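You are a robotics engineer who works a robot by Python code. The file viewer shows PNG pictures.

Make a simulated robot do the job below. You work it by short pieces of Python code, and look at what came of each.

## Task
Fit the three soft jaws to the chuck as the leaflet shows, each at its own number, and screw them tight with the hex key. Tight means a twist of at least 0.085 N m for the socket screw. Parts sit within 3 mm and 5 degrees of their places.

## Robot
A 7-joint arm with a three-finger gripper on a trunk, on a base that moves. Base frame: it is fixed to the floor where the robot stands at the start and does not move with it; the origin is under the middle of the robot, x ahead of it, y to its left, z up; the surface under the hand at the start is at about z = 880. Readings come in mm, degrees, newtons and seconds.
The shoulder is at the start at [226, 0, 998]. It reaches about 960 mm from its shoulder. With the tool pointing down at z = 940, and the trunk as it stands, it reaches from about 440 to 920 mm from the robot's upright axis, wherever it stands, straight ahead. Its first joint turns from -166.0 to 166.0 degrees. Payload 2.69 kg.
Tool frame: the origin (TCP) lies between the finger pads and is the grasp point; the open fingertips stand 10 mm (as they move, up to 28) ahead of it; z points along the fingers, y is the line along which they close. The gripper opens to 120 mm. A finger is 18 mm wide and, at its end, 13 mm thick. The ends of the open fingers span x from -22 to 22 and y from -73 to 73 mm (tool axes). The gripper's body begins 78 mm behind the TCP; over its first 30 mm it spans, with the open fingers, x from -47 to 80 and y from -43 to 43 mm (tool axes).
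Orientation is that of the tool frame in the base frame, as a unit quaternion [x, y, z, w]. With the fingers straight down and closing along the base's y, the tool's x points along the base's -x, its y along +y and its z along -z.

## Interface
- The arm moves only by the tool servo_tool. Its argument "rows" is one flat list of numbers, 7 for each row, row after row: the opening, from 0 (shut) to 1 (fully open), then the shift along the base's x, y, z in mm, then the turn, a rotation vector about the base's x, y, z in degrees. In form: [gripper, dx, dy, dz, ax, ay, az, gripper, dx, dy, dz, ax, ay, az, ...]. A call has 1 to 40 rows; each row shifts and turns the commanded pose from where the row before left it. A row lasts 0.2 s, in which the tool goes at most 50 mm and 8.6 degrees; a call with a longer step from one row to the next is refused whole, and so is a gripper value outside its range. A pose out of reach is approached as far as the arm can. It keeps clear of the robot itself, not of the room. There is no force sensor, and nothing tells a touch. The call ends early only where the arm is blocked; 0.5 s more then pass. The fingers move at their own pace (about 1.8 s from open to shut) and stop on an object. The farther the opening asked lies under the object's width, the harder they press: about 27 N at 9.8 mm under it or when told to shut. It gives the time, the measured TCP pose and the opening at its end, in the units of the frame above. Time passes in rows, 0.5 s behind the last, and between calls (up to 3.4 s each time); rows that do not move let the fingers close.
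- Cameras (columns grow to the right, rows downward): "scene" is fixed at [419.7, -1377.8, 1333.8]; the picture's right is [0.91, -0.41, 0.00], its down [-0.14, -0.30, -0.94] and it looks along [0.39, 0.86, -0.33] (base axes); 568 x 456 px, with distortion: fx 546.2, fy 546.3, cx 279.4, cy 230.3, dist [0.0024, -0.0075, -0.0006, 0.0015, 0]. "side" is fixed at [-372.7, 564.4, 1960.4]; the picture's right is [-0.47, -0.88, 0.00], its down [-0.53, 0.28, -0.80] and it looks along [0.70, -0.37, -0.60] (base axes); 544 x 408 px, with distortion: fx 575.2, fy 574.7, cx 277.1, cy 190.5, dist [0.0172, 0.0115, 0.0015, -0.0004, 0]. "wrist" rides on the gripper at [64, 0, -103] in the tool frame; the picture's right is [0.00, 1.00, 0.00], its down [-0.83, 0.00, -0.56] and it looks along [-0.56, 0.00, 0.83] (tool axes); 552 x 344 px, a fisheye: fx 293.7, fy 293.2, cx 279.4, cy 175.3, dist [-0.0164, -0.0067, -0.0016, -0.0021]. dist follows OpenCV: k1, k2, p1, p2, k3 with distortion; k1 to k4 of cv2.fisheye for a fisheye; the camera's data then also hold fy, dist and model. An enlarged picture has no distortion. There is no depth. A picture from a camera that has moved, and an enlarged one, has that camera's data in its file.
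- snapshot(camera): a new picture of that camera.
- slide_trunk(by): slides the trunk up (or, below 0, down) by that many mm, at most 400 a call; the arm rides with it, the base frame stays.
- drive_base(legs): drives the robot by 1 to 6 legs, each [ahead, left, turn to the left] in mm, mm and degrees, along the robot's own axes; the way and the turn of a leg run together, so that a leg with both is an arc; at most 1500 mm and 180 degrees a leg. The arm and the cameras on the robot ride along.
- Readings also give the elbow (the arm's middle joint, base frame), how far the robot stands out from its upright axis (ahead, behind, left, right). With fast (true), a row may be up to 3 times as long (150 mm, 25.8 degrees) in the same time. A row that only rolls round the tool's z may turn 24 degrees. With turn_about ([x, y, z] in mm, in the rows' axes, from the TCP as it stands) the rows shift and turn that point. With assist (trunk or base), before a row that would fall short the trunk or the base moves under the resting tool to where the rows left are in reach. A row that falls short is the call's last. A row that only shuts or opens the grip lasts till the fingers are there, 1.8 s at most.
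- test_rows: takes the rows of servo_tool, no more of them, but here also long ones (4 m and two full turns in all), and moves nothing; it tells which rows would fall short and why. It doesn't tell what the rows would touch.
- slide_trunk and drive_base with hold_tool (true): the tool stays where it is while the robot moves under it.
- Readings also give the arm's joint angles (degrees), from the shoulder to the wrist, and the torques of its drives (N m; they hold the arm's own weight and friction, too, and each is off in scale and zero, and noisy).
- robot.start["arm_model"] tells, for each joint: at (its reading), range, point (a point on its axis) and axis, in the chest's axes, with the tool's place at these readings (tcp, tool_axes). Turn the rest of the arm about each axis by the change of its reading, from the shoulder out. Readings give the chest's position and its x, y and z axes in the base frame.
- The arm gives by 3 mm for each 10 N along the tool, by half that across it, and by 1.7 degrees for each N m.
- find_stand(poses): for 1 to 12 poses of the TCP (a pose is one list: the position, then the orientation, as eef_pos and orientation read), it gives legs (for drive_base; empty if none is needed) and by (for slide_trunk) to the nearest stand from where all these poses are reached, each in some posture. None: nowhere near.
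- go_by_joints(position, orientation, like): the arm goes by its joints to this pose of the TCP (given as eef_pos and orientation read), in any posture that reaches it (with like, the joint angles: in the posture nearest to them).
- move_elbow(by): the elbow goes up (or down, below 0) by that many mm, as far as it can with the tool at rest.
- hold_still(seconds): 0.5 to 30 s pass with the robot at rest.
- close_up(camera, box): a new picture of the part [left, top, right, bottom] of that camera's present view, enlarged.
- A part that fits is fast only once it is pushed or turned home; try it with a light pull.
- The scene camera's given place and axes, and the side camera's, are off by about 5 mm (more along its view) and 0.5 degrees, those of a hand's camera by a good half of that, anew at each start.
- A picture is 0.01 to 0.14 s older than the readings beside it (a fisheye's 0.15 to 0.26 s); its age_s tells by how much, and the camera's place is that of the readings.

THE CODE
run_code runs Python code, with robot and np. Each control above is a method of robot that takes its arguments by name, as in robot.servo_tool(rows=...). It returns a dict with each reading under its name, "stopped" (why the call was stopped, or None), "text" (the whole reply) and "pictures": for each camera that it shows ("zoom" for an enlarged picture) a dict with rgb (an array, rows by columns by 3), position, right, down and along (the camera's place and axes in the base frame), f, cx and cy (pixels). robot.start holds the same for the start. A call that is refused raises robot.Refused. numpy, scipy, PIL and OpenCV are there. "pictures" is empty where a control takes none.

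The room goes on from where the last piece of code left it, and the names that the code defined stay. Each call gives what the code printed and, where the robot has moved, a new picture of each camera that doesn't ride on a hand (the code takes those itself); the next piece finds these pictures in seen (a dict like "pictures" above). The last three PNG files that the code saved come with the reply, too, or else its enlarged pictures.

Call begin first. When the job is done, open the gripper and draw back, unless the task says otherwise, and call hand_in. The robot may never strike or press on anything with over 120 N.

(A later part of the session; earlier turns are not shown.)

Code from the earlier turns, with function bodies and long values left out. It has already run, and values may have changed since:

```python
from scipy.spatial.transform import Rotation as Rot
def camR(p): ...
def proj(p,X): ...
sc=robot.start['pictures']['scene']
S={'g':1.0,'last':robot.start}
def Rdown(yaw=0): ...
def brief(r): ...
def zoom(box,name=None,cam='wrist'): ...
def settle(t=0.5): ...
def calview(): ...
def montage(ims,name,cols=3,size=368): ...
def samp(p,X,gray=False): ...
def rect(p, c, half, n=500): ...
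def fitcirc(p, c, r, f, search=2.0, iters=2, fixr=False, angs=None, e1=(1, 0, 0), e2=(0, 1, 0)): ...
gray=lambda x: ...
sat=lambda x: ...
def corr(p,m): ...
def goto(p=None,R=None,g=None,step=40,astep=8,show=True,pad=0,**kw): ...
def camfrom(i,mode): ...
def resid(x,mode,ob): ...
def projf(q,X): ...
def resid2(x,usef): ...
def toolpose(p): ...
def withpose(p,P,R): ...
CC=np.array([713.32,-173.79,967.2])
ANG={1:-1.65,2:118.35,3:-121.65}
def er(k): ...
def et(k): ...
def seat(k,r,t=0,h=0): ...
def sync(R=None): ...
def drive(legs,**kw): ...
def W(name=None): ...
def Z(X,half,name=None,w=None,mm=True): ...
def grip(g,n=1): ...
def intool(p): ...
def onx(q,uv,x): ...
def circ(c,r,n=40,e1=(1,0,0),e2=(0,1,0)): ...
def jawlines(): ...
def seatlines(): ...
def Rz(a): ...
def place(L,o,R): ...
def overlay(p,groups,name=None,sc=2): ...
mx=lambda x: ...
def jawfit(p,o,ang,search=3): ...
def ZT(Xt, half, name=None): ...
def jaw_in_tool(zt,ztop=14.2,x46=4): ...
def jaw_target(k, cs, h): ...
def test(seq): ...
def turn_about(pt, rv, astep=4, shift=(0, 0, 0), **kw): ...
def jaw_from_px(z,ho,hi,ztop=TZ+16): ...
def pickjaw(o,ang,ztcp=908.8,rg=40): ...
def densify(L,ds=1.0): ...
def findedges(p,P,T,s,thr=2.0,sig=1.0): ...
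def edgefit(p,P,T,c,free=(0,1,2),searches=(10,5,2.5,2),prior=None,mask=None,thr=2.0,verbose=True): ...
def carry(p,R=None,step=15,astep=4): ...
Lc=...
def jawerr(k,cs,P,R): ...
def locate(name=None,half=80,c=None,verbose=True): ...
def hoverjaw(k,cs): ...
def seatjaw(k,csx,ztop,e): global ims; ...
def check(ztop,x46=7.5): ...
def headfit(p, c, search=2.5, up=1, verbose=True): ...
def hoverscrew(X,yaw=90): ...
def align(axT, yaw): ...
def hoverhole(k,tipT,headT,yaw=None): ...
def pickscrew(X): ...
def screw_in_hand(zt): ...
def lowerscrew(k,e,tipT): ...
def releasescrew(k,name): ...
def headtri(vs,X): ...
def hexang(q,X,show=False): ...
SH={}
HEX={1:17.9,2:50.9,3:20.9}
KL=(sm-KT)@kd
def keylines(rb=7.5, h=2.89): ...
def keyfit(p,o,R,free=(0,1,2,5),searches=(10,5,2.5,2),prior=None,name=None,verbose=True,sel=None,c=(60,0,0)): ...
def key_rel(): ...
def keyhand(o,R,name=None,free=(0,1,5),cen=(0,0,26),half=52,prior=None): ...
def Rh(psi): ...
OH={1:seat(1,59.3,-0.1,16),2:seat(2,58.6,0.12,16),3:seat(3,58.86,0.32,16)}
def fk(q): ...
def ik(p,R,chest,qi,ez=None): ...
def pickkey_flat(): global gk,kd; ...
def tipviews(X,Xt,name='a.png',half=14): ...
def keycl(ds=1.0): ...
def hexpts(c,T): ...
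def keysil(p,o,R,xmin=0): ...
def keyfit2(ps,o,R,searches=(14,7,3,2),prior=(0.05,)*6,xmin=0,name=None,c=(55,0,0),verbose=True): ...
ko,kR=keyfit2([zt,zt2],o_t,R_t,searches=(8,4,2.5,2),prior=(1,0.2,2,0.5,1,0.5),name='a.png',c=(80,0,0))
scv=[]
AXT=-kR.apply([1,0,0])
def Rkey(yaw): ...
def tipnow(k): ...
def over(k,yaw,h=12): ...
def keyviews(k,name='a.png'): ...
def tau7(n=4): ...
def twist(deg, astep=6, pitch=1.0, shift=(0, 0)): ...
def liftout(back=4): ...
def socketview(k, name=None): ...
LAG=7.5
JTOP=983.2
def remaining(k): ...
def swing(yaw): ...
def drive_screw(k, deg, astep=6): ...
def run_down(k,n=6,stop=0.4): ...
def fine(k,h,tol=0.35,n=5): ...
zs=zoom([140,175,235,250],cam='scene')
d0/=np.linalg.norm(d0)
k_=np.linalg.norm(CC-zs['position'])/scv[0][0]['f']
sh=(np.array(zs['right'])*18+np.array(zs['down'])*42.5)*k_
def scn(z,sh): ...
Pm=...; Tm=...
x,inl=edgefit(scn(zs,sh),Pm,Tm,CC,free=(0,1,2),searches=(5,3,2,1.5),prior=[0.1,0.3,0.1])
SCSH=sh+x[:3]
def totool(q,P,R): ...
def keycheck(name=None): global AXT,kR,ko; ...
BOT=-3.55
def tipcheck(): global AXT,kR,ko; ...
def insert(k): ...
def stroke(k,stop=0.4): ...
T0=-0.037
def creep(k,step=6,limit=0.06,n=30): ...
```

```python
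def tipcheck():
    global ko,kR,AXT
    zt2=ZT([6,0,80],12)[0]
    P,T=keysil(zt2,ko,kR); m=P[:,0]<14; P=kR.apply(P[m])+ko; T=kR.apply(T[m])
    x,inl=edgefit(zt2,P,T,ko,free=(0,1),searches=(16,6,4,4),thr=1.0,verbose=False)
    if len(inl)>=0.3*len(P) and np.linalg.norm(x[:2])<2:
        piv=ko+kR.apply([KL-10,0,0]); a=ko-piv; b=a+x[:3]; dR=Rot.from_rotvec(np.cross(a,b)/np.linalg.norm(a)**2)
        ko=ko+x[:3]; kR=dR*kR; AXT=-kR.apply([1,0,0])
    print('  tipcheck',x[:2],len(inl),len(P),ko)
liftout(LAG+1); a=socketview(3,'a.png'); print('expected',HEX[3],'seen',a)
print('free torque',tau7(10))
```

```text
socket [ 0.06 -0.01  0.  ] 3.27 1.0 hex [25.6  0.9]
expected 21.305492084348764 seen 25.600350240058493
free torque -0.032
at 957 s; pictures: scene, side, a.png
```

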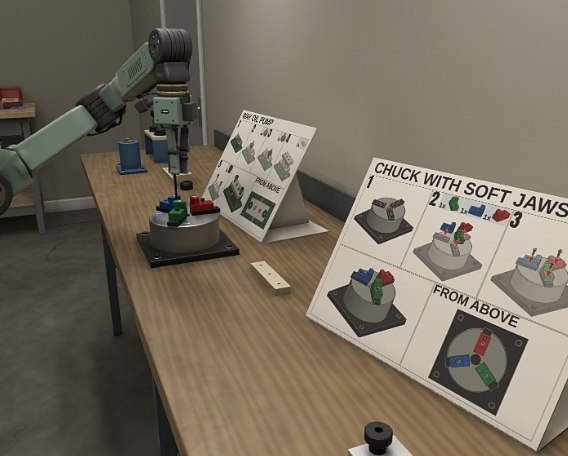

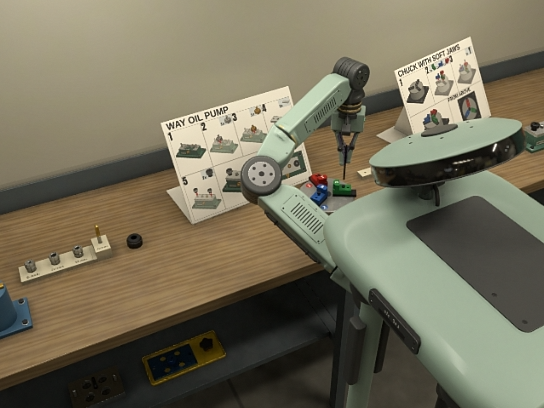

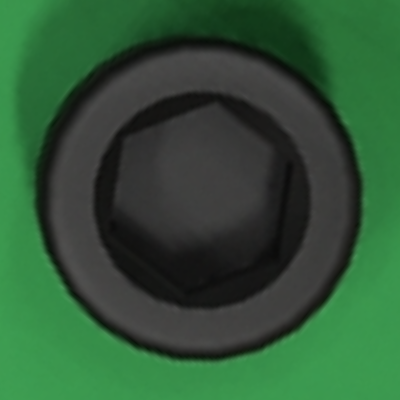

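```python
T0=-0.034
def tighten(k,target=0.15,step=3,n=30):
    log=[]
    for i in range(n):
        if S['last']['joint angles'][6]>162: print('out of wrist travel'); return False
        r=twist(step,astep=1.5); use=max(0,step-S['slack']); S['slack']=max(0,S['slack']-step); SH[k][2]-=use/360; HEX[k]=(HEX[k]-use)%60
        t=tau7(8)-T0
        print('   yaw',round(S['yaw'],1),'left',round(remaining(k),3),'twist',round(t,3),'gap',S['last']['finger_gap'],'q7',S['last']['joint angles'][6])
        if t>target or S['last']['finger_gap']>6.2: return True
    return False
if insert(3): tighten(3,0.14,n=18)
print(tipnow(3)); keyviews(3,'c.png');
```

```text
tipcheck [ 0.18 -0.09] 19 40 [ 5.21  0.19 84.11]
  above [-0.26  0.12  1.65]
  in [-0.24 -0.05 -3.7 ] yaw 261.3
   yaw 258.3 left -0.15 twist 0.004 gap 5.2 q7 -150.9
   yaw 255.3 left -0.15 twist 0.009 gap 5.2 q7 -148.3
   yaw 252.3 left -0.154 twist 0.037 gap 5.2 q7 -145.8
   yaw 249.3 left -0.162 twist 0.054 gap 5.2 q7 -143.1
   yaw 246.3 left -0.171 twist 0.072 gap 5.2 q7 -140.3
   yaw 243.3 left -0.179 twist 0.048 gap 5.2 q7 -137.5
   yaw 240.3 left -0.187 twist 0.083 gap 5.2 q7 -134.9
   yaw 237.3 left -0.196 twist 0.048 gap 5.2 q7 -132.4
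   yaw 234.3 left -0.204 twist 0.089 gap 5.2 q7 -129.7
   yaw 231.3 left -0.212 twist 0.08 gap 5.2 q7 -127.0
   yaw 228.3 left -0.221 twist 0.07 gap 5.2 q7 -124.2
   yaw 225.3 left -0.229 twist 0.104 gap 5.2 q7 -121.5
   yaw 222.3 left -0.237 twist 0.137 gap 5.2 q7 -118.8
   yaw 219.3 left -0.246 twist 0.147 gap 5.2 q7 -115.9
[-0.19 -0.1  -3.74]
at 1041 s; pictures: scene, side, c.png
```

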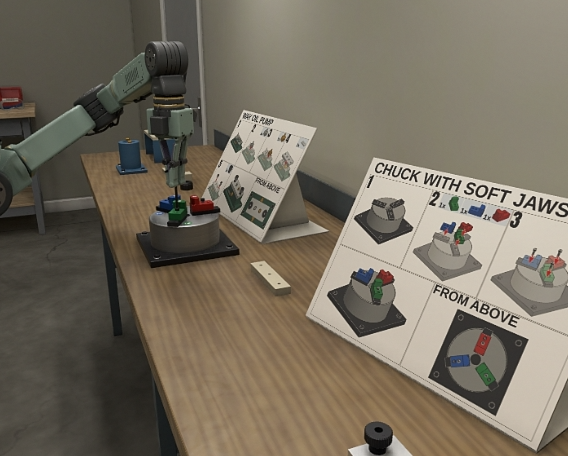

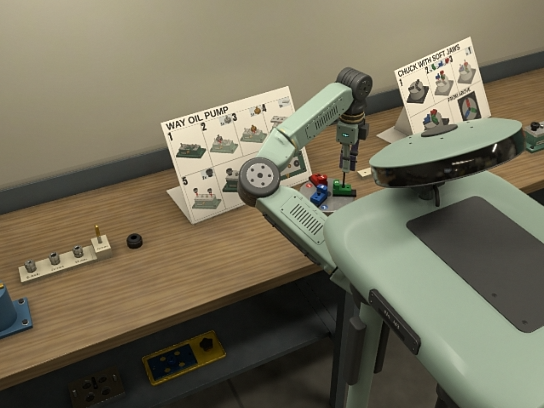

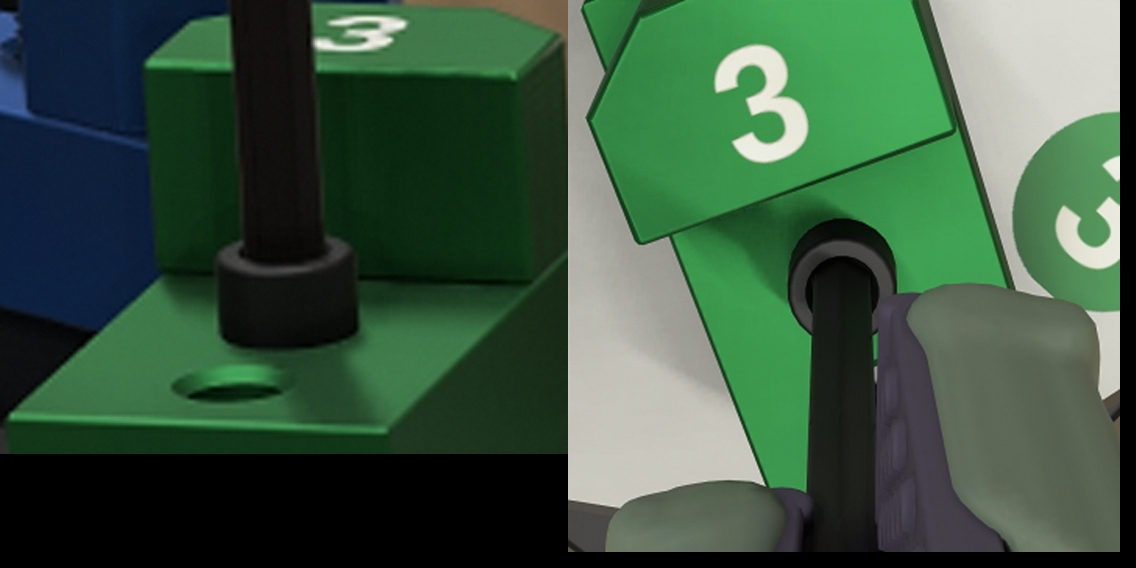

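```python
t=tau7(20)-T0; print('twist',round(t,3))
if t<0.16: tighten(3,0.16,step=2,n=6)
print('final twist',round(tau7(20)-T0,3))
liftout(LAG+2); a=socketview(3,'a.png'); print('expected',HEX[3],'seen',a)
```

```text
twist 0.095
   yaw 217.3 left -0.251 twist 0.113 gap 5.2 q7 -114.2
   yaw 215.3 left -0.257 twist 0.149 gap 5.2 q7 -112.6
   yaw 213.3 left -0.262 twist 0.138 gap 5.2 q7 -110.4
   yaw 211.3 left -0.268 twist 0.107 gap 5.2 q7 -108.8
   yaw 209.3 left -0.274 twist 0.16 gap 5.2 q7 -106.9
final twist 0.155
socket [-0.11 -0.36  0.  ] 3.26 1.0 hex [36.6  4.8]
expected 36.805492084348764 seen 36.57821340201694
at 1090 s; pictures: scene, side, a.png
```

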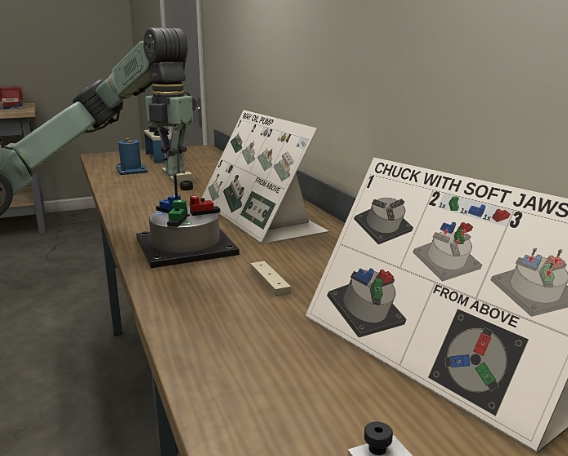

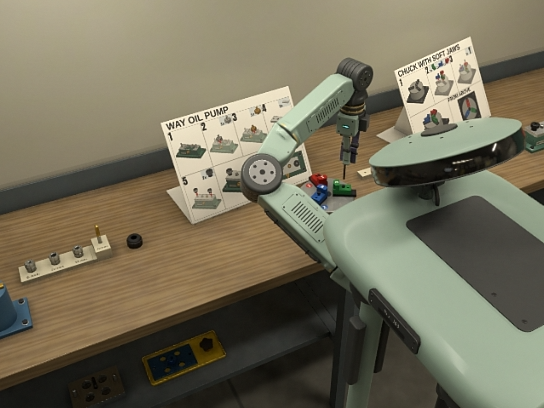

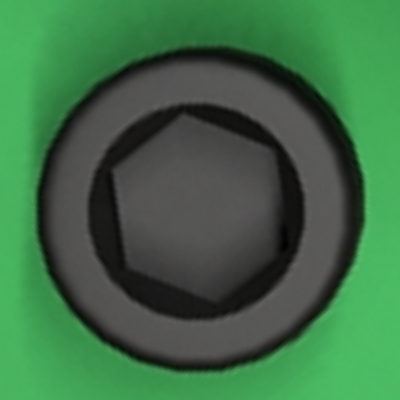

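```python
def moveto(k):
    tip=S['cp']+S['cR'].apply(ko); goto(S['cp']+[0,0,1008-tip[2]],step=5,show=False)
    goto([SH[k][0],SH[k][1],1008]-S['cR'].apply(ko),step=12,show=False); settle()
moveto(2); swing(240); a=socketview(2,'a.png'); print('expected',HEX[2],'seen',a)
print(run_down(2,3,stop=0.0)); keyviews(2,'c.png');
```

```text
socket [-0.05  0.04  0.  ] 3.26 1.0 hex [50.3  4.1]
expected 50.9 seen 50.32472224997089
  tipcheck [0.04 0.11] 21 40 [ 5.25  0.3  84.11]
  above [0.17 0.67 0.68]
  in [ 0.29  0.03 -3.9 ] yaw 230.9
   yaw 118 left 3.56 tip [ 0.26 -0.01 -3.93] tau7 -0.08 gap 5.2
   yaw 13 left 3.27 tip [ 0.49  0.41 -3.6 ] tau7 -0.075 gap 5.2
   yaw -47 left 3.1 tip [ 0.98  0.27 -4.12] tau7 -0.055 gap 5.2
  tipcheck [ 0.56 -0.32] 14 40 [ 5.81 -0.02 84.11]
  above [ 0.23 -0.02  1.83]
  in [-0.14 -0.07 -4.09] yaw 260.3
   yaw 148 left 2.81 tip [-0.08 -0.2  -3.76] tau7 -0.02 gap 5.2
   yaw 43 left 2.52 tip [ 0.44  0.58 -4.17] tau7 -0.07 gap 5.2
   yaw -47 left 2.27 tip [-0.15  0.41 -4.21] tau7 -0.045 gap 5.2
  tipcheck [-0.24  0.39] 17 40 [ 5.57  0.37 84.11]
  above [0.04 0.   1.68]
  in [ 0.04 -0.05 -4.18] yaw 260.8
   yaw 148 left 1.97 tip [-0.69 -0.07 -3.91] tau7 -0.025 gap 5.2
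   yaw 43 left 1.68 tip [-0.1   0.74 -4.23] tau7 -0.04 gap 5.2
   yaw -47 left 1.43 tip [-0.36  0.7  -4.12] tau7 -0.095 gap 5.2
False
at 1193 s; pictures: scene, side, a.png, c.png
```

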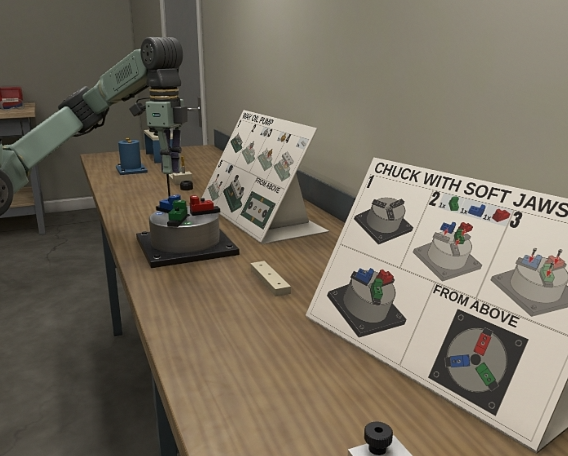

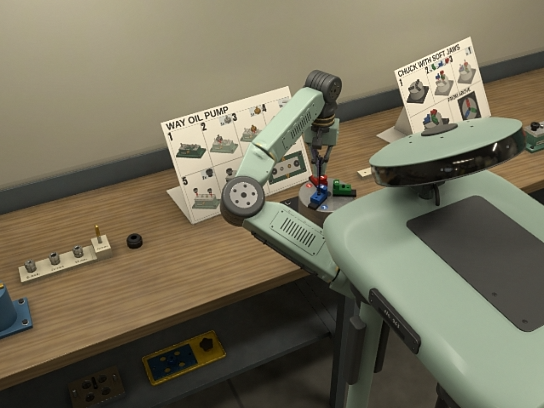

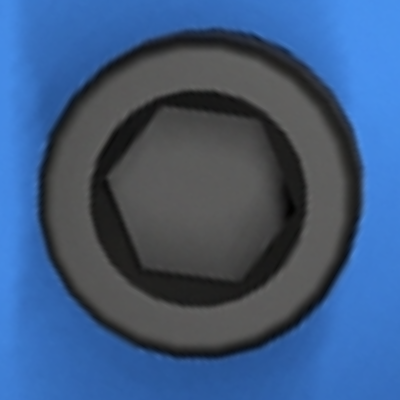

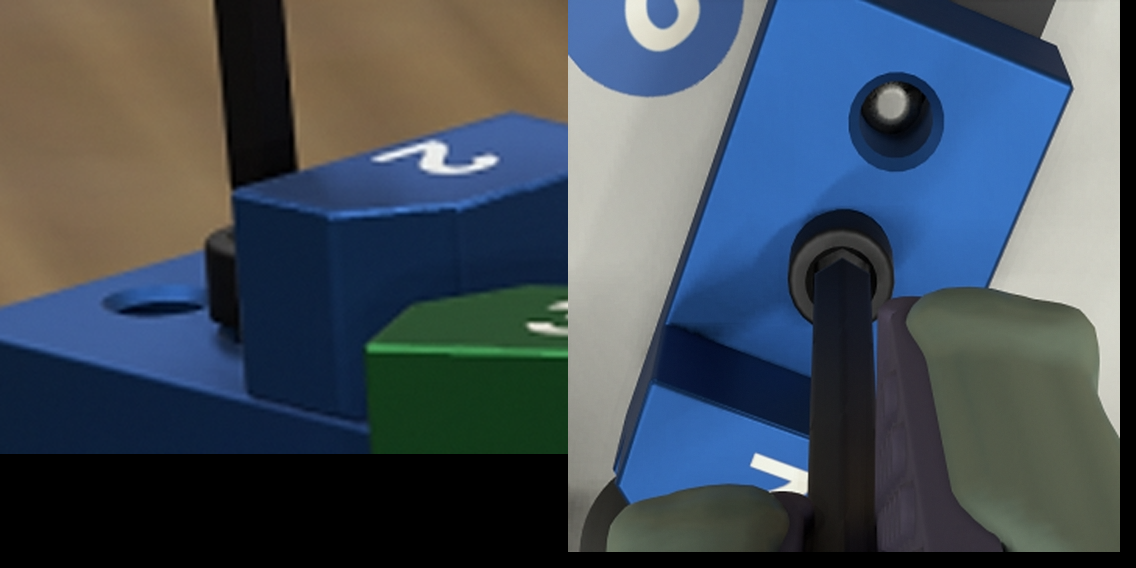

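```python
print(tipnow(2))
def headheight(k):
    # two or more oblique views of the head, hand over the chuck's centre
    vs=[]
    goto(S['cp']*[1,1,0]+[0,0,1093],step=8,show=False); goto([CC[0],CC[1],1093],step=15,show=False)
    y=S['yaw']
    for yaw in sorted((0,120,240),key=lambda a:a*(1 if y<120 else -1)):
        swing(yaw); settle(); P,Rr,zc=locate(verbose=False)
        vs.append({j:withpose(ZT(Rr.inv().apply(SH[j]-P),11)[2],P,Rr) for j in (1,2,3)})
    for j in (1,2,3):
        try: X,e=headtri([v[j] for v in vs],SH[j]); print(j,'head',X-seat(j,45.9,0,16),'tracked',round(SH[j][2]-JTOP,2),e)
        except Exception as ex: print(j,'no fit',ex)
    return vs
vs=headheight(2); keycheck()
```

```text
[-0.54  1.04  2.36]
1 head [-0.01 -0.03  9.88] tracked 9.81 [0.06, 0.06]
2 head [ 0.03 -0.05  7.37] tracked 7.43 [0.01, 0.01]
3 head [0.03 0.06 5.66] tracked 5.73 [0.03, 0.03]
  keyfit [-0.48 -0.05 -0.73  0.05 -0.86 -0.01] 374 of 477
  key [ 4.19  0.27 83.37] [ 5.5  -0.55 -8.34] was [ 5.57  0.37 84.11]
at 1209 s; pictures: scene, side, 2049_zoom.png, 2050_zoom.png, 2051_zoom.png
```

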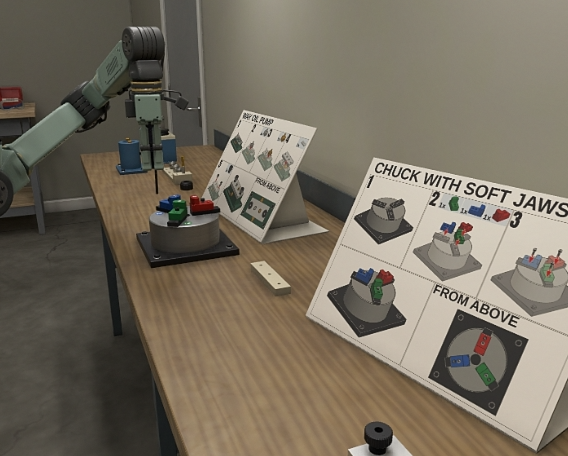

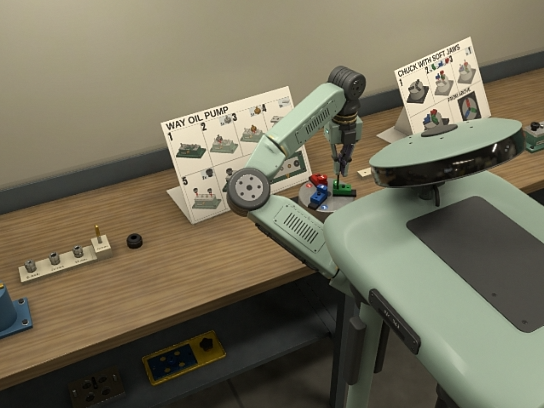

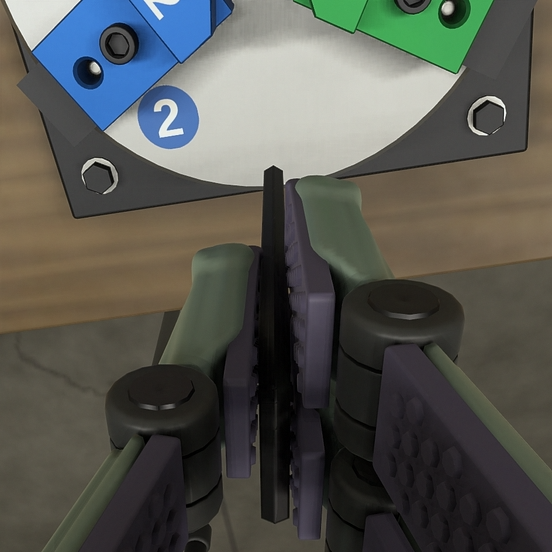

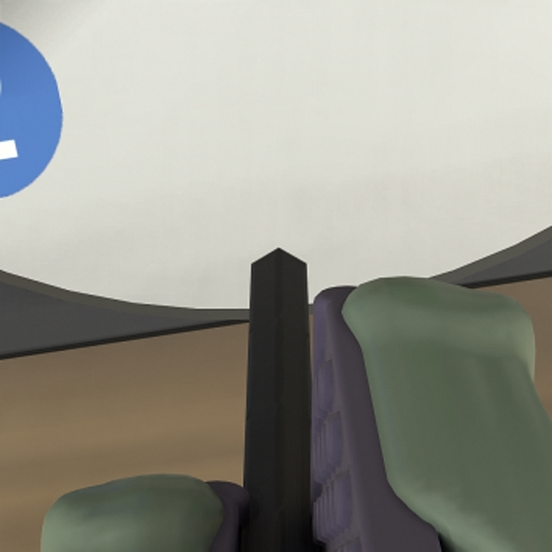

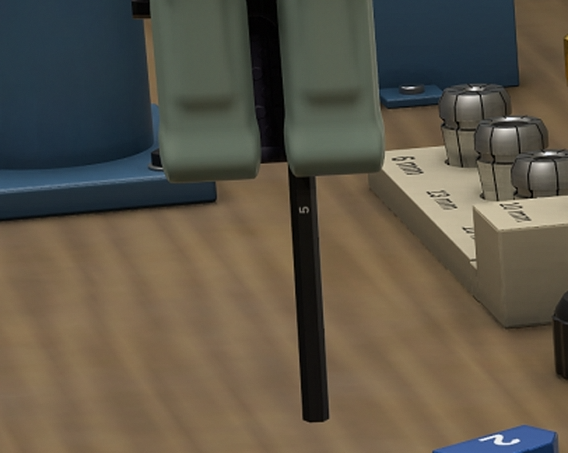

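```python
BOT=-3.45
def finish(k,target=0.155):
    for i in range(3):
        if creep(k,step=6,limit=0.05,n=25) and tighten(k,target,step=3,n=30): 
            t=tau7(16)-T0; print('held twist',round(t,3))
            for j in range(5):
                if t>=0.14 or S['last']['joint angles'][6]>163: break
                tighten(k,0,step=2.5,n=1); t=tau7(16)-T0; print('held twist',round(t,3))
            if t>=0.14: return True
        liftout(LAG+1)
        if not insert(k): raise RuntimeError('not seated')
    return False
moveto(2); ok=run_down(2,3,stop=0.05); print(ok,S['last']['joint angles'][6])
```

```text
tipcheck [0.79 0.01] 12 40 [ 4.99  0.28 83.37]
  above [ 0.02 -0.29  1.8 ]
  in [-0.05  0.11 -3.5 ] yaw 260.0
   yaw 148 left 1.14 tip [-0.12 -0.21 -3.24] tau7 -0.04 gap 5.2
   yaw 42 left 0.85 tip [ 0.17  0.6  -3.41] tau7 -0.055 gap 5.2
   yaw -48 left 0.6 tip [-0.42  0.93 -3.58] tau7 -0.045 gap 5.2
  tipcheck [-0.75 -0.  ] 22 40 [ 4.24  0.28 83.37]
  above [ 0.08 -0.02  1.3 ]
  in [ 0.04  0.02 -3.49] yaw 259.5
   yaw 147 left 0.3 tip [-0.7  -0.36 -3.32] tau7 -0.025 gap 5.2
   yaw 55 left 0.05 tip [-0.85  0.06 -3.84] tau7 -0.04 gap 5.2
True 57.7
at 1269 s; pictures: scene, side, 2134_zoom.png, 2139_zoom.png, 2144_zoom.png
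```

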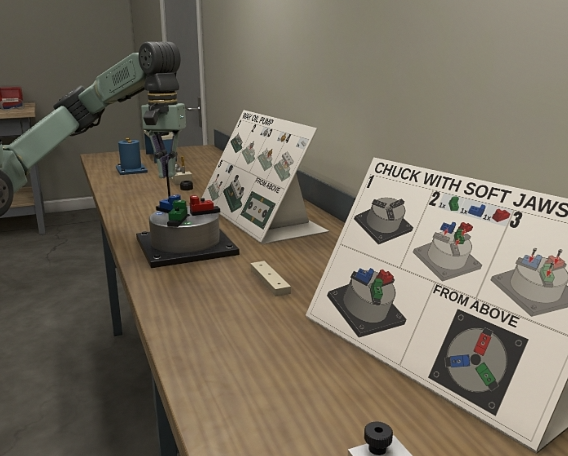

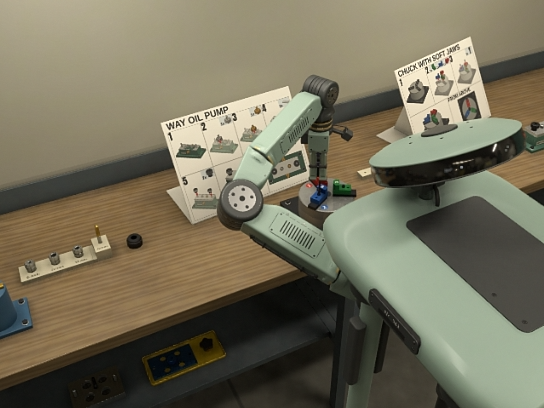

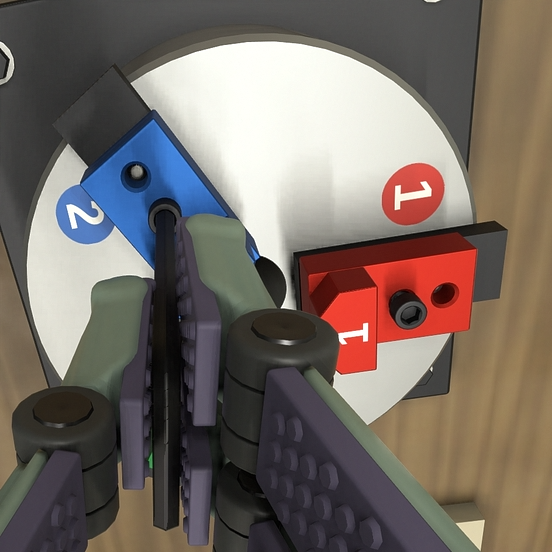

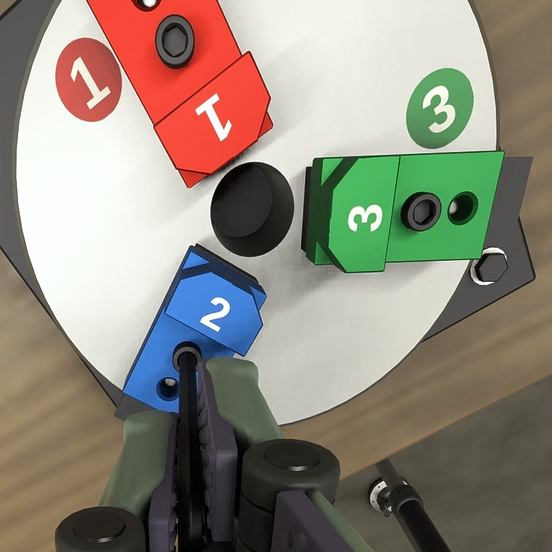

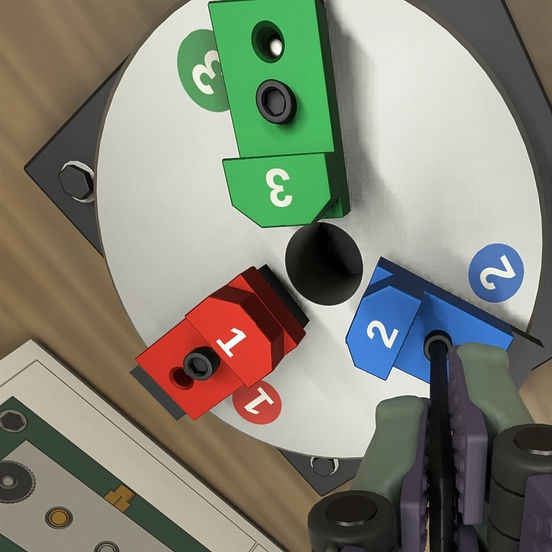

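```python
print(finish(2)); print(tipnow(2))
liftout(LAG+2); a=socketview(2,'a.png'); print('expected',HEX[2],'seen',a,'free',tau7(10))
```

```text
yaw 49.4 left 0.033 twist -0.011 gap 5.2 q7 63.4
   yaw 43.4 left 0.017 twist -0.026 gap 5.2 q7 69.9
   yaw 37.4 left 0.0 twist 0.002 gap 5.2 q7 75.4
   yaw 31.4 left -0.017 twist -0.003 gap 5.2 q7 82.6
   yaw 25.4 left -0.033 twist -0.001 gap 5.2 q7 87.8
   yaw 19.4 left -0.05 twist -0.009 gap 5.2 q7 93.2
   yaw 13.4 left -0.067 twist -0.016 gap 5.2 q7 99.4
   yaw 7.4 left -0.083 twist 0.009 gap 5.2 q7 104.9
   yaw 1.4 left -0.1 twist -0.001 gap 5.2 q7 112.2
   yaw -4.6 left -0.117 twist 0.034 gap 5.2 q7 117.4
   yaw -10.6 left -0.133 twist 0.034 gap 5.2 q7 122.9
   yaw -16.6 left -0.15 twist 0.049 gap 5.2 q7 130.3
   yaw -22.6 left -0.167 twist 0.042 gap 5.2 q7 135.4
   yaw -28.6 left -0.183 twist 0.097 gap 5.2 q7 141.0
   yaw -31.6 left -0.192 twist 0.044 gap 5.2 q7 143.7
   yaw -34.6 left -0.2 twist 0.078 gap 5.2 q7 146.3
   yaw -37.6 left -0.208 twist 0.05 gap 5.2 q7 149.0
   yaw -40.6 left -0.217 twist 0.088 gap 5.2 q7 151.6
   yaw -43.6 left -0.225 twist 0.074 gap 5.2 q7 154.2
   yaw -46.6 left -0.233 twist 0.06 gap 5.2 q7 157.1
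   yaw -49.6 left -0.242 twist 0.109 gap 5.2 q7 160.5
   yaw -52.6 left -0.25 twist 0.152 gap 5.2 q7 163.3
out of wrist travel
  tipcheck [ 0.35 -0.  ] 14 40 [ 4.58  0.28 83.37]
  above [ 0.11 -0.13  1.81]
  in [-0.05 -0.08 -3.4 ] yaw 254.9
   yaw 241.4 left -0.267 twist 0.172 gap 5.2 q7 -126.9
   yaw 238.4 left -0.275 twist 0.144 gap 5.2 q7 -124.4
   yaw 235.4 left -0.283 twist 0.13 gap 5.2 q7 -121.4
   yaw 232.4 left -0.292 twist 0.168 gap 5.2 q7 -118.9
held twist 0.162
True
[-0.25  0.06 -3.4 ]
socket [-0.04 -0.05  0.  ] 3.27 1.0 hex [59.8  3.8]
expected 59.87607730411766 seen 59.75182098745244 free -0.051000000000000004
at 1402 s; pictures: scene, side, a.png
```

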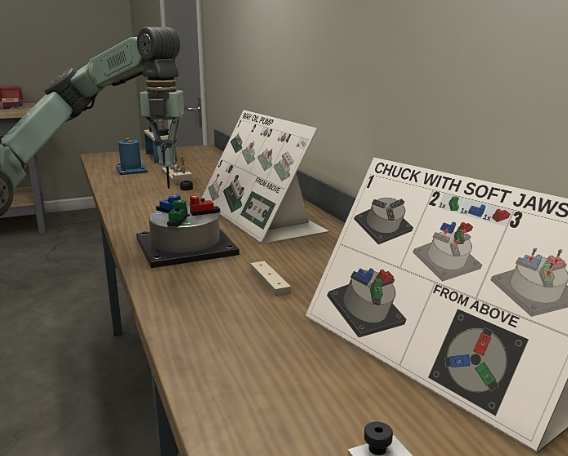

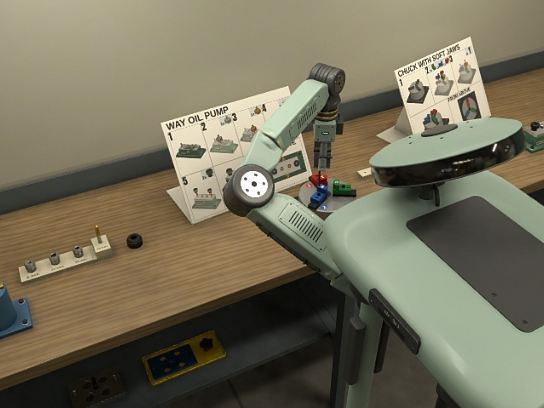

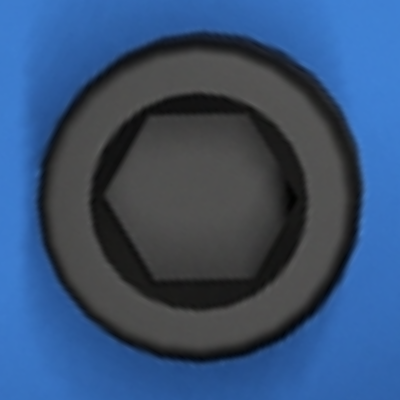

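```python
keycheck(); SH[1][2]=JTOP+9.85
moveto(1); swing(200); a=socketview(1,'a.png'); print('expected',HEX[1],'seen',a)
print(run_down(1,3,stop=0.05)); keyviews(1,'c.png');
```

```text
keyfit [ 0.44 -0.    0.29  0.03 -0.4  -0.08] 383 of 514
  key [ 4.6   0.24 83.65] [ 6.1  -0.53 -8.06] was [ 4.58  0.28 83.37]
socket [-0.08 -0.04  0.  ] 3.27 1.0 hex [18.7  4.6]
expected 17.9 seen 18.680481808771518
  tipcheck [0.07 0.07] 16 40 [ 4.67  0.31 83.65]
  above [0.27 0.2  1.04]
  in [-0.01 -0.17 -3.69] yaw 257.9
   yaw 145 left 3.56 tip [-0.61 -0.01 -4.05] tau7 0.015 gap 5.2
   yaw 40 left 3.27 tip [-0.48  0.11 -3.75] tau7 -0.025 gap 5.2
   yaw -42 left 3.04 tip [ 0.19  0.15 -4.02] tau7 -0.07 gap 5.2
  tipcheck [ 0.05 -0.  ] 22 40 [ 4.72  0.31 83.65]
  above [-0.08 -0.08  1.14]
  in [ 0.07  0.1  -3.75] yaw 265.3
   yaw 153 left 2.75 tip [-0.08 -0.02 -4.13] tau7 -0.055 gap 5.2
   yaw 48 left 2.45 tip [-0.32  0.2  -3.71] tau7 -0.085 gap 5.2
   yaw -42 left 2.21 tip [ 0.26  0.18 -3.92] tau7 -0.06 gap 5.2
  tipcheck [-0.04 -0.01] 21 40 [ 4.68  0.29 83.65]
  above [-0.89 -0.39  0.99]
  in [ 0.08 -0.13 -3.78] yaw 265.7
   yaw 153 left 1.91 tip [ 0.08 -0.44 -3.94] tau7 -0.07 gap 5.2
   yaw 48 left 1.62 tip [-0.12  0.22 -3.58] tau7 -0.055 gap 5.2
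   yaw -42 left 1.37 tip [ 0.85 -0.3  -3.63] tau7 -0.08 gap 5.2
False
at 1514 s; pictures: scene, side, a.png, c.png
```

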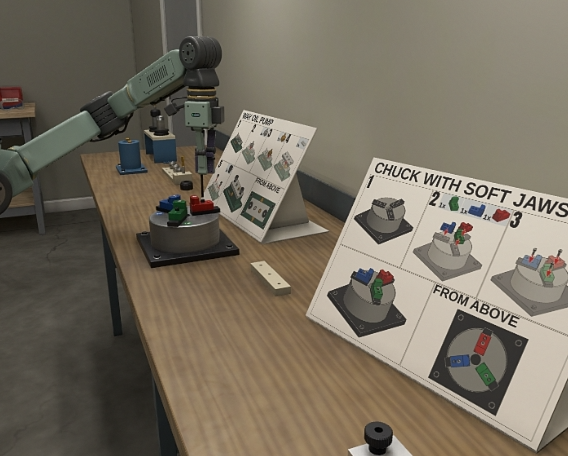

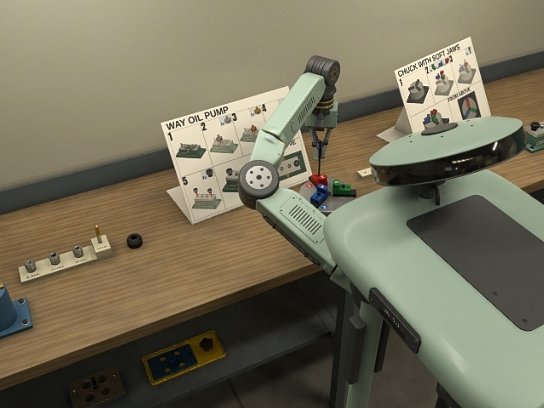

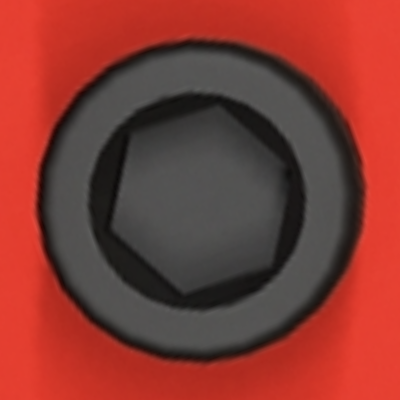

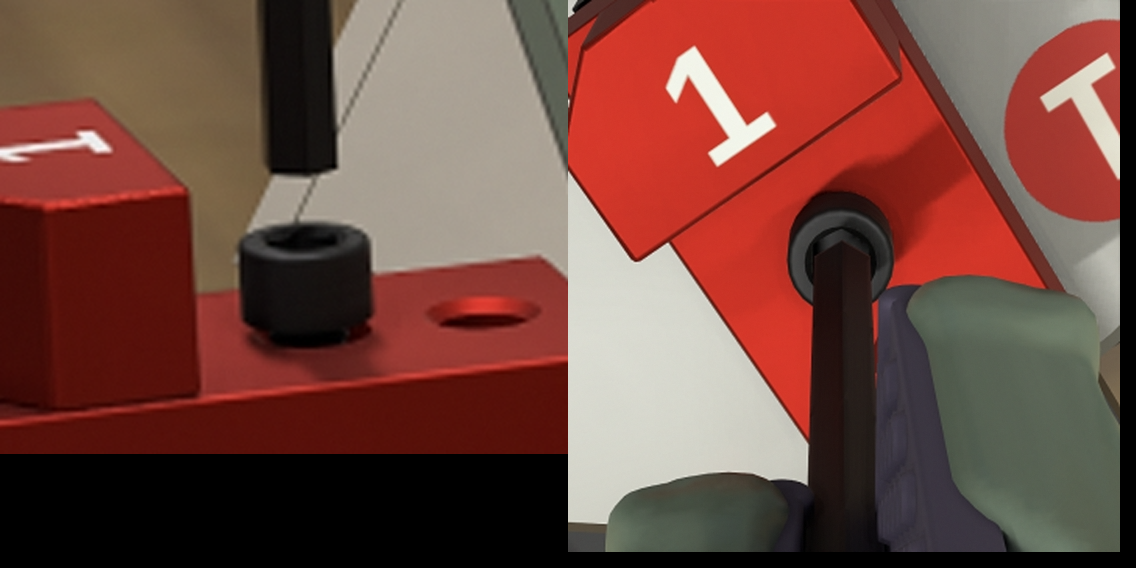

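```python
BOT=-3.7
ok=run_down(1,3,stop=0.05); print(ok,S['last']['joint angles'][6])
print(finish(1)); print(tipnow(1)); keyviews(1,'c.png')
liftout(LAG+2); a=socketview(1,'a.png'); print('expected',HEX[1],'seen',a,'free',tau7(10))
```

```text
tipcheck [ 0.71 -0.06] 19 40 [ 5.39  0.23 83.65]
  above [ 0.37 -0.08  1.26]
  in [ 0.06 -0.02 -3.86] yaw 265.9
   yaw 153 left 1.08 tip [-0.12  0.12 -4.08] tau7 -0.095 gap 5.2
   yaw 48 left 0.79 tip [-0.2   0.13 -3.59] tau7 -0.045 gap 5.2
   yaw -42 left 0.54 tip [ 0.22  0.02 -4.04] tau7 -0.065 gap 5.2
  tipcheck [-0.02  0.11] 22 40 [ 5.36  0.34 83.65]
  above [ 0.11 -0.29  1.36]
  in [ 0.07 -0.12 -3.87] yaw 265.8
   yaw 153 left 0.25 tip [-0.07 -0.09 -4.31] tau7 -0.05 gap 5.2
   yaw 82 left 0.05 tip [-0.54 -0.44 -3.91] tau7 -0.05 gap 5.2
True 35.5
   yaw 76.4 left 0.033 twist -0.003 gap 5.2 q7 40.9
   yaw 70.4 left 0.017 twist 0.002 gap 5.2 q7 46.7
   yaw 64.4 left 0.0 twist 0.006 gap 5.2 q7 54.2
   yaw 58.4 left -0.017 twist -0.006 gap 5.2 q7 59.9
   yaw 52.4 left -0.033 twist 0.011 gap 5.2 q7 65.9
   yaw 46.4 left -0.05 twist -0.026 gap 5.2 q7 71.6
   yaw 40.4 left -0.067 twist 0.007 gap 5.2 q7 78.0
   yaw 34.4 left -0.083 twist 0.011 gap 5.2 q7 83.6
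   yaw 28.4 left -0.1 twist 0.014 gap 5.2 q7 90.1
   yaw 22.4 left -0.117 twist 0.027 gap 5.2 q7 95.8
   yaw 16.4 left -0.133 twist 0.032 gap 5.2 q7 101.5
   yaw 10.4 left -0.15 twist 0.027 gap 5.2 q7 108.9
   yaw 4.4 left -0.167 twist 0.072 gap 5.2 q7 114.3
   yaw 1.4 left -0.175 twist 0.065 gap 5.2 q7 117.3
   yaw -1.6 left -0.183 twist 0.06 gap 5.2 q7 120.1
   yaw -4.6 left -0.192 twist 0.067 gap 5.2 q7 122.9
   yaw -7.6 left -0.2 twist 0.069 gap 5.2 q7 125.8
   yaw -10.6 left -0.208 twist 0.044 gap 5.2 q7 128.6
   yaw -13.6 left -0.217 twist 0.093 gap 5.2 q7 132.7
   yaw -16.6 left -0.225 twist 0.052 gap 5.2 q7 135.5
   yaw -19.6 left -0.233 twist 0.079 gap 5.2 q7 138.0
   yaw -22.6 left -0.242 twist 0.085 gap 5.2 q7 141.0
   yaw -25.6 left -0.25 twist 0.116 gap 5.2 q7 144.0
   yaw -28.6 left -0.258 twist 0.114 gap 5.2 q7 146.7
   yaw -31.6 left -0.267 twist 0.124 gap 5.2 q7 149.4
   yaw -34.6 left -0.275 twist 0.123 gap 5.2 q7 152.4
   yaw -37.6 left -0.283 twist 0.178 gap 5.2 q7 155.2
held twist 0.114
   yaw -40.1 left -0.29 twist 0.146 gap 5.2 q7 157.7
held twist 0.147
True
[ 0.13 -0.09 -3.82]
socket [-0.09  0.29  0.  ] 3.27 1.0 hex [29.2  2.3]
expected 27.399999999869422 seen 29.20722078795905 free -0.03400000000000001
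at 1717 s; pictures: scene, side, c.png, a.png
```

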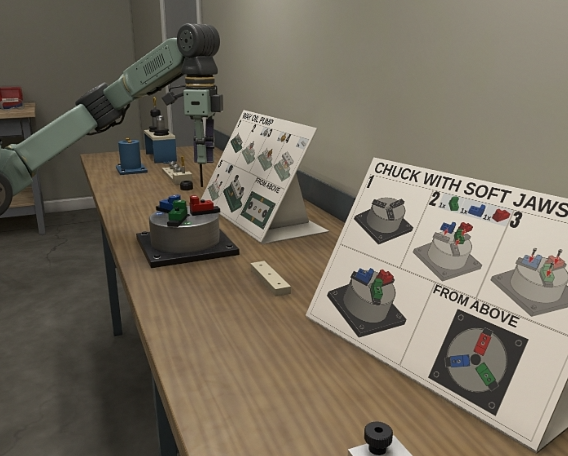

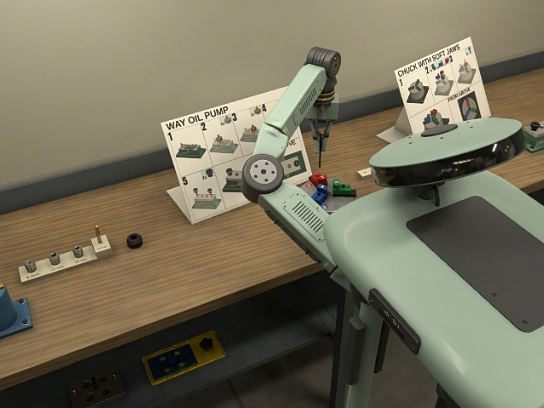

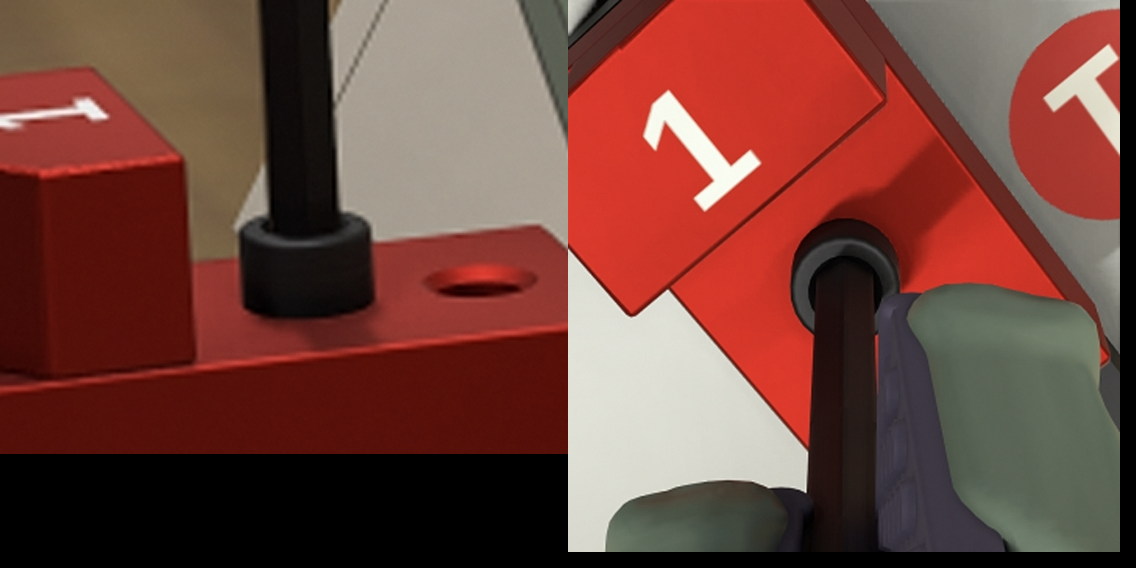

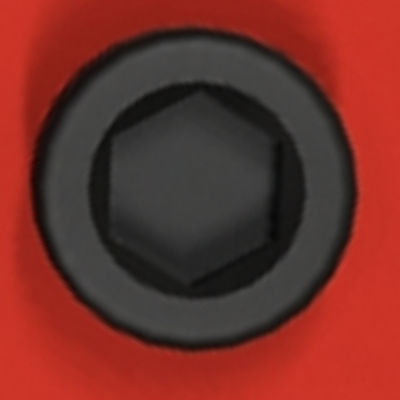

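```python
vs=headheight(1)
for k,v in ((1,vs[2]),(2,vs[2])): pass
keycheck()
swing(0); R=Rkey(0); goto(OH[2]+[0,0,22]-R.apply(ko),R,step=10,show=False); settle()
P,Rr,zc=locate(verbose=False); q=withpose(ZT(Rr.inv().apply(OH[2]-P),12)[2],P,Rr); c,r_,qq=fitcirc(q,OH[2],4.35,mx,1.2,3); print(c-OH[2],r_,qq)
if qq>0.5: OH[2]=c
SH[0]=OH[2]
e=tipnow(0); goto(S['cp']-e+[0,0,4],step=4,show=False); e=fine(0,1.5,tol=0.5)
goto(S['cp']+[0,0,-e[2]-6],step=1.2,show=False); r=settle(); print(tipnow(0),r['joint torques']); keyviews(0,'c.png');
```

```text
1 head [ 0.01 -0.01  5.96] tracked 5.71 [0.01, 0.01]
2 head [ 0.06 -0.04  5.71] tracked 5.71 [0.03, 0.03]
3 head [0.02 0.09 5.8 ] tracked 5.73 [0.04, 0.04]
  keyfit [-0.21 -0.02 -0.49  0.15  0.06  0.14] 375 of 489
  key [ 5.21  0.16 83.16] [ 5.77 -0.48 -8.56] was [ 5.36  0.34 83.65]
[0.19 0.67 0.  ] 4.358183668883696 1.0
  above [0.1  0.34 1.55]
[ 0.28  0.07 -6.01] [-0.2, 13.96, -9.0, -4.95, -0.01, -0.1, -0.06]
at 1746 s; pictures: scene, side, c.png
```

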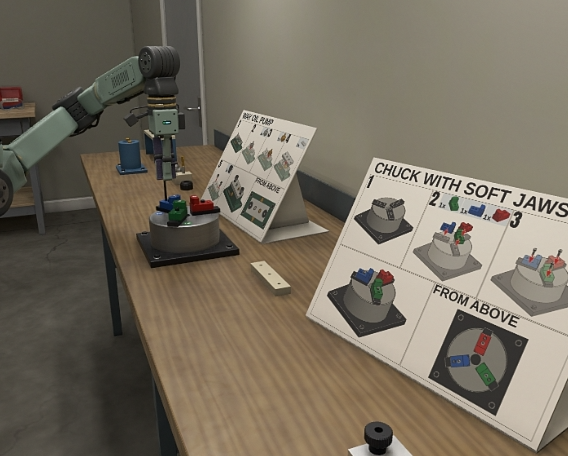

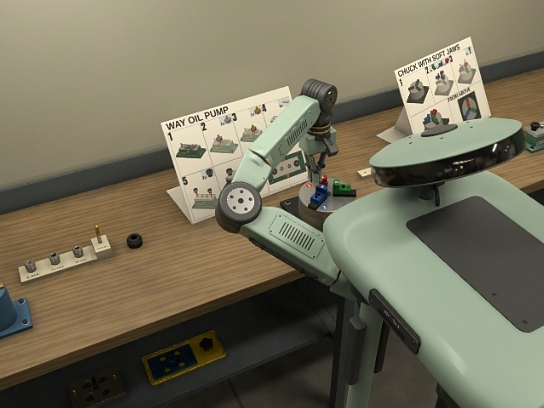

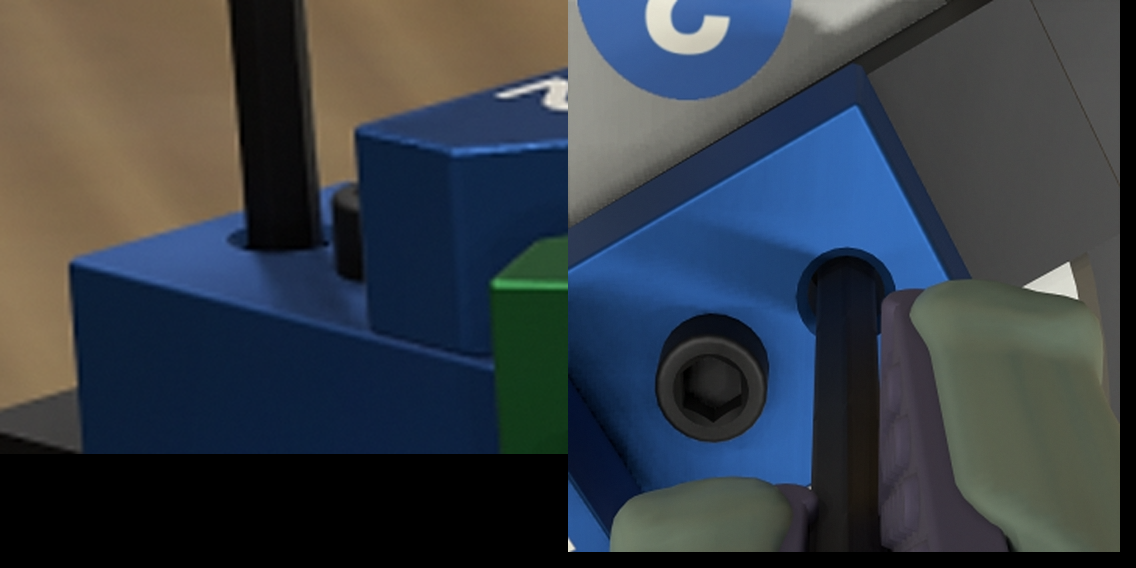

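```python
goto(S['cp']+[-0.2,0,-1.8],step=1,show=False); settle()
tip=S['cp']+S['cR'].apply(ko)
turn_about(tip+[0,0,4],[0,12,0],astep=1.5); r=settle(); brief(r); print(tipnow(0))
ims=[]
for g in (9,16,26,38):
    grip(g/120); ims.append(ZT([0,0,25],48)[0]['rgb'])
settle(3); montage(ims,'a.png',2,500)
u=proj(sc,OH[2]+[0,0,40]); zoom([u[0]-25,u[1]-24,u[0]+40,u[1]+28],'b.png',cam='scene');
```

```text
t 1749.5 pos [ 706.6 -122.5 1056. ] eul [-1.13 12.29 -0.22] gap 5.2 stop None 
   q [-44.4, 112.2, 71.4, 95.4, 54.0, 111.0, 119.6] tau [-0.01, 15.17, -9.55, -4.35, -0.26, 0.05, -0.04]
[-0.74 -0.2  -7.37]
at 1757 s; pictures: scene, side, a.png, b.png
```

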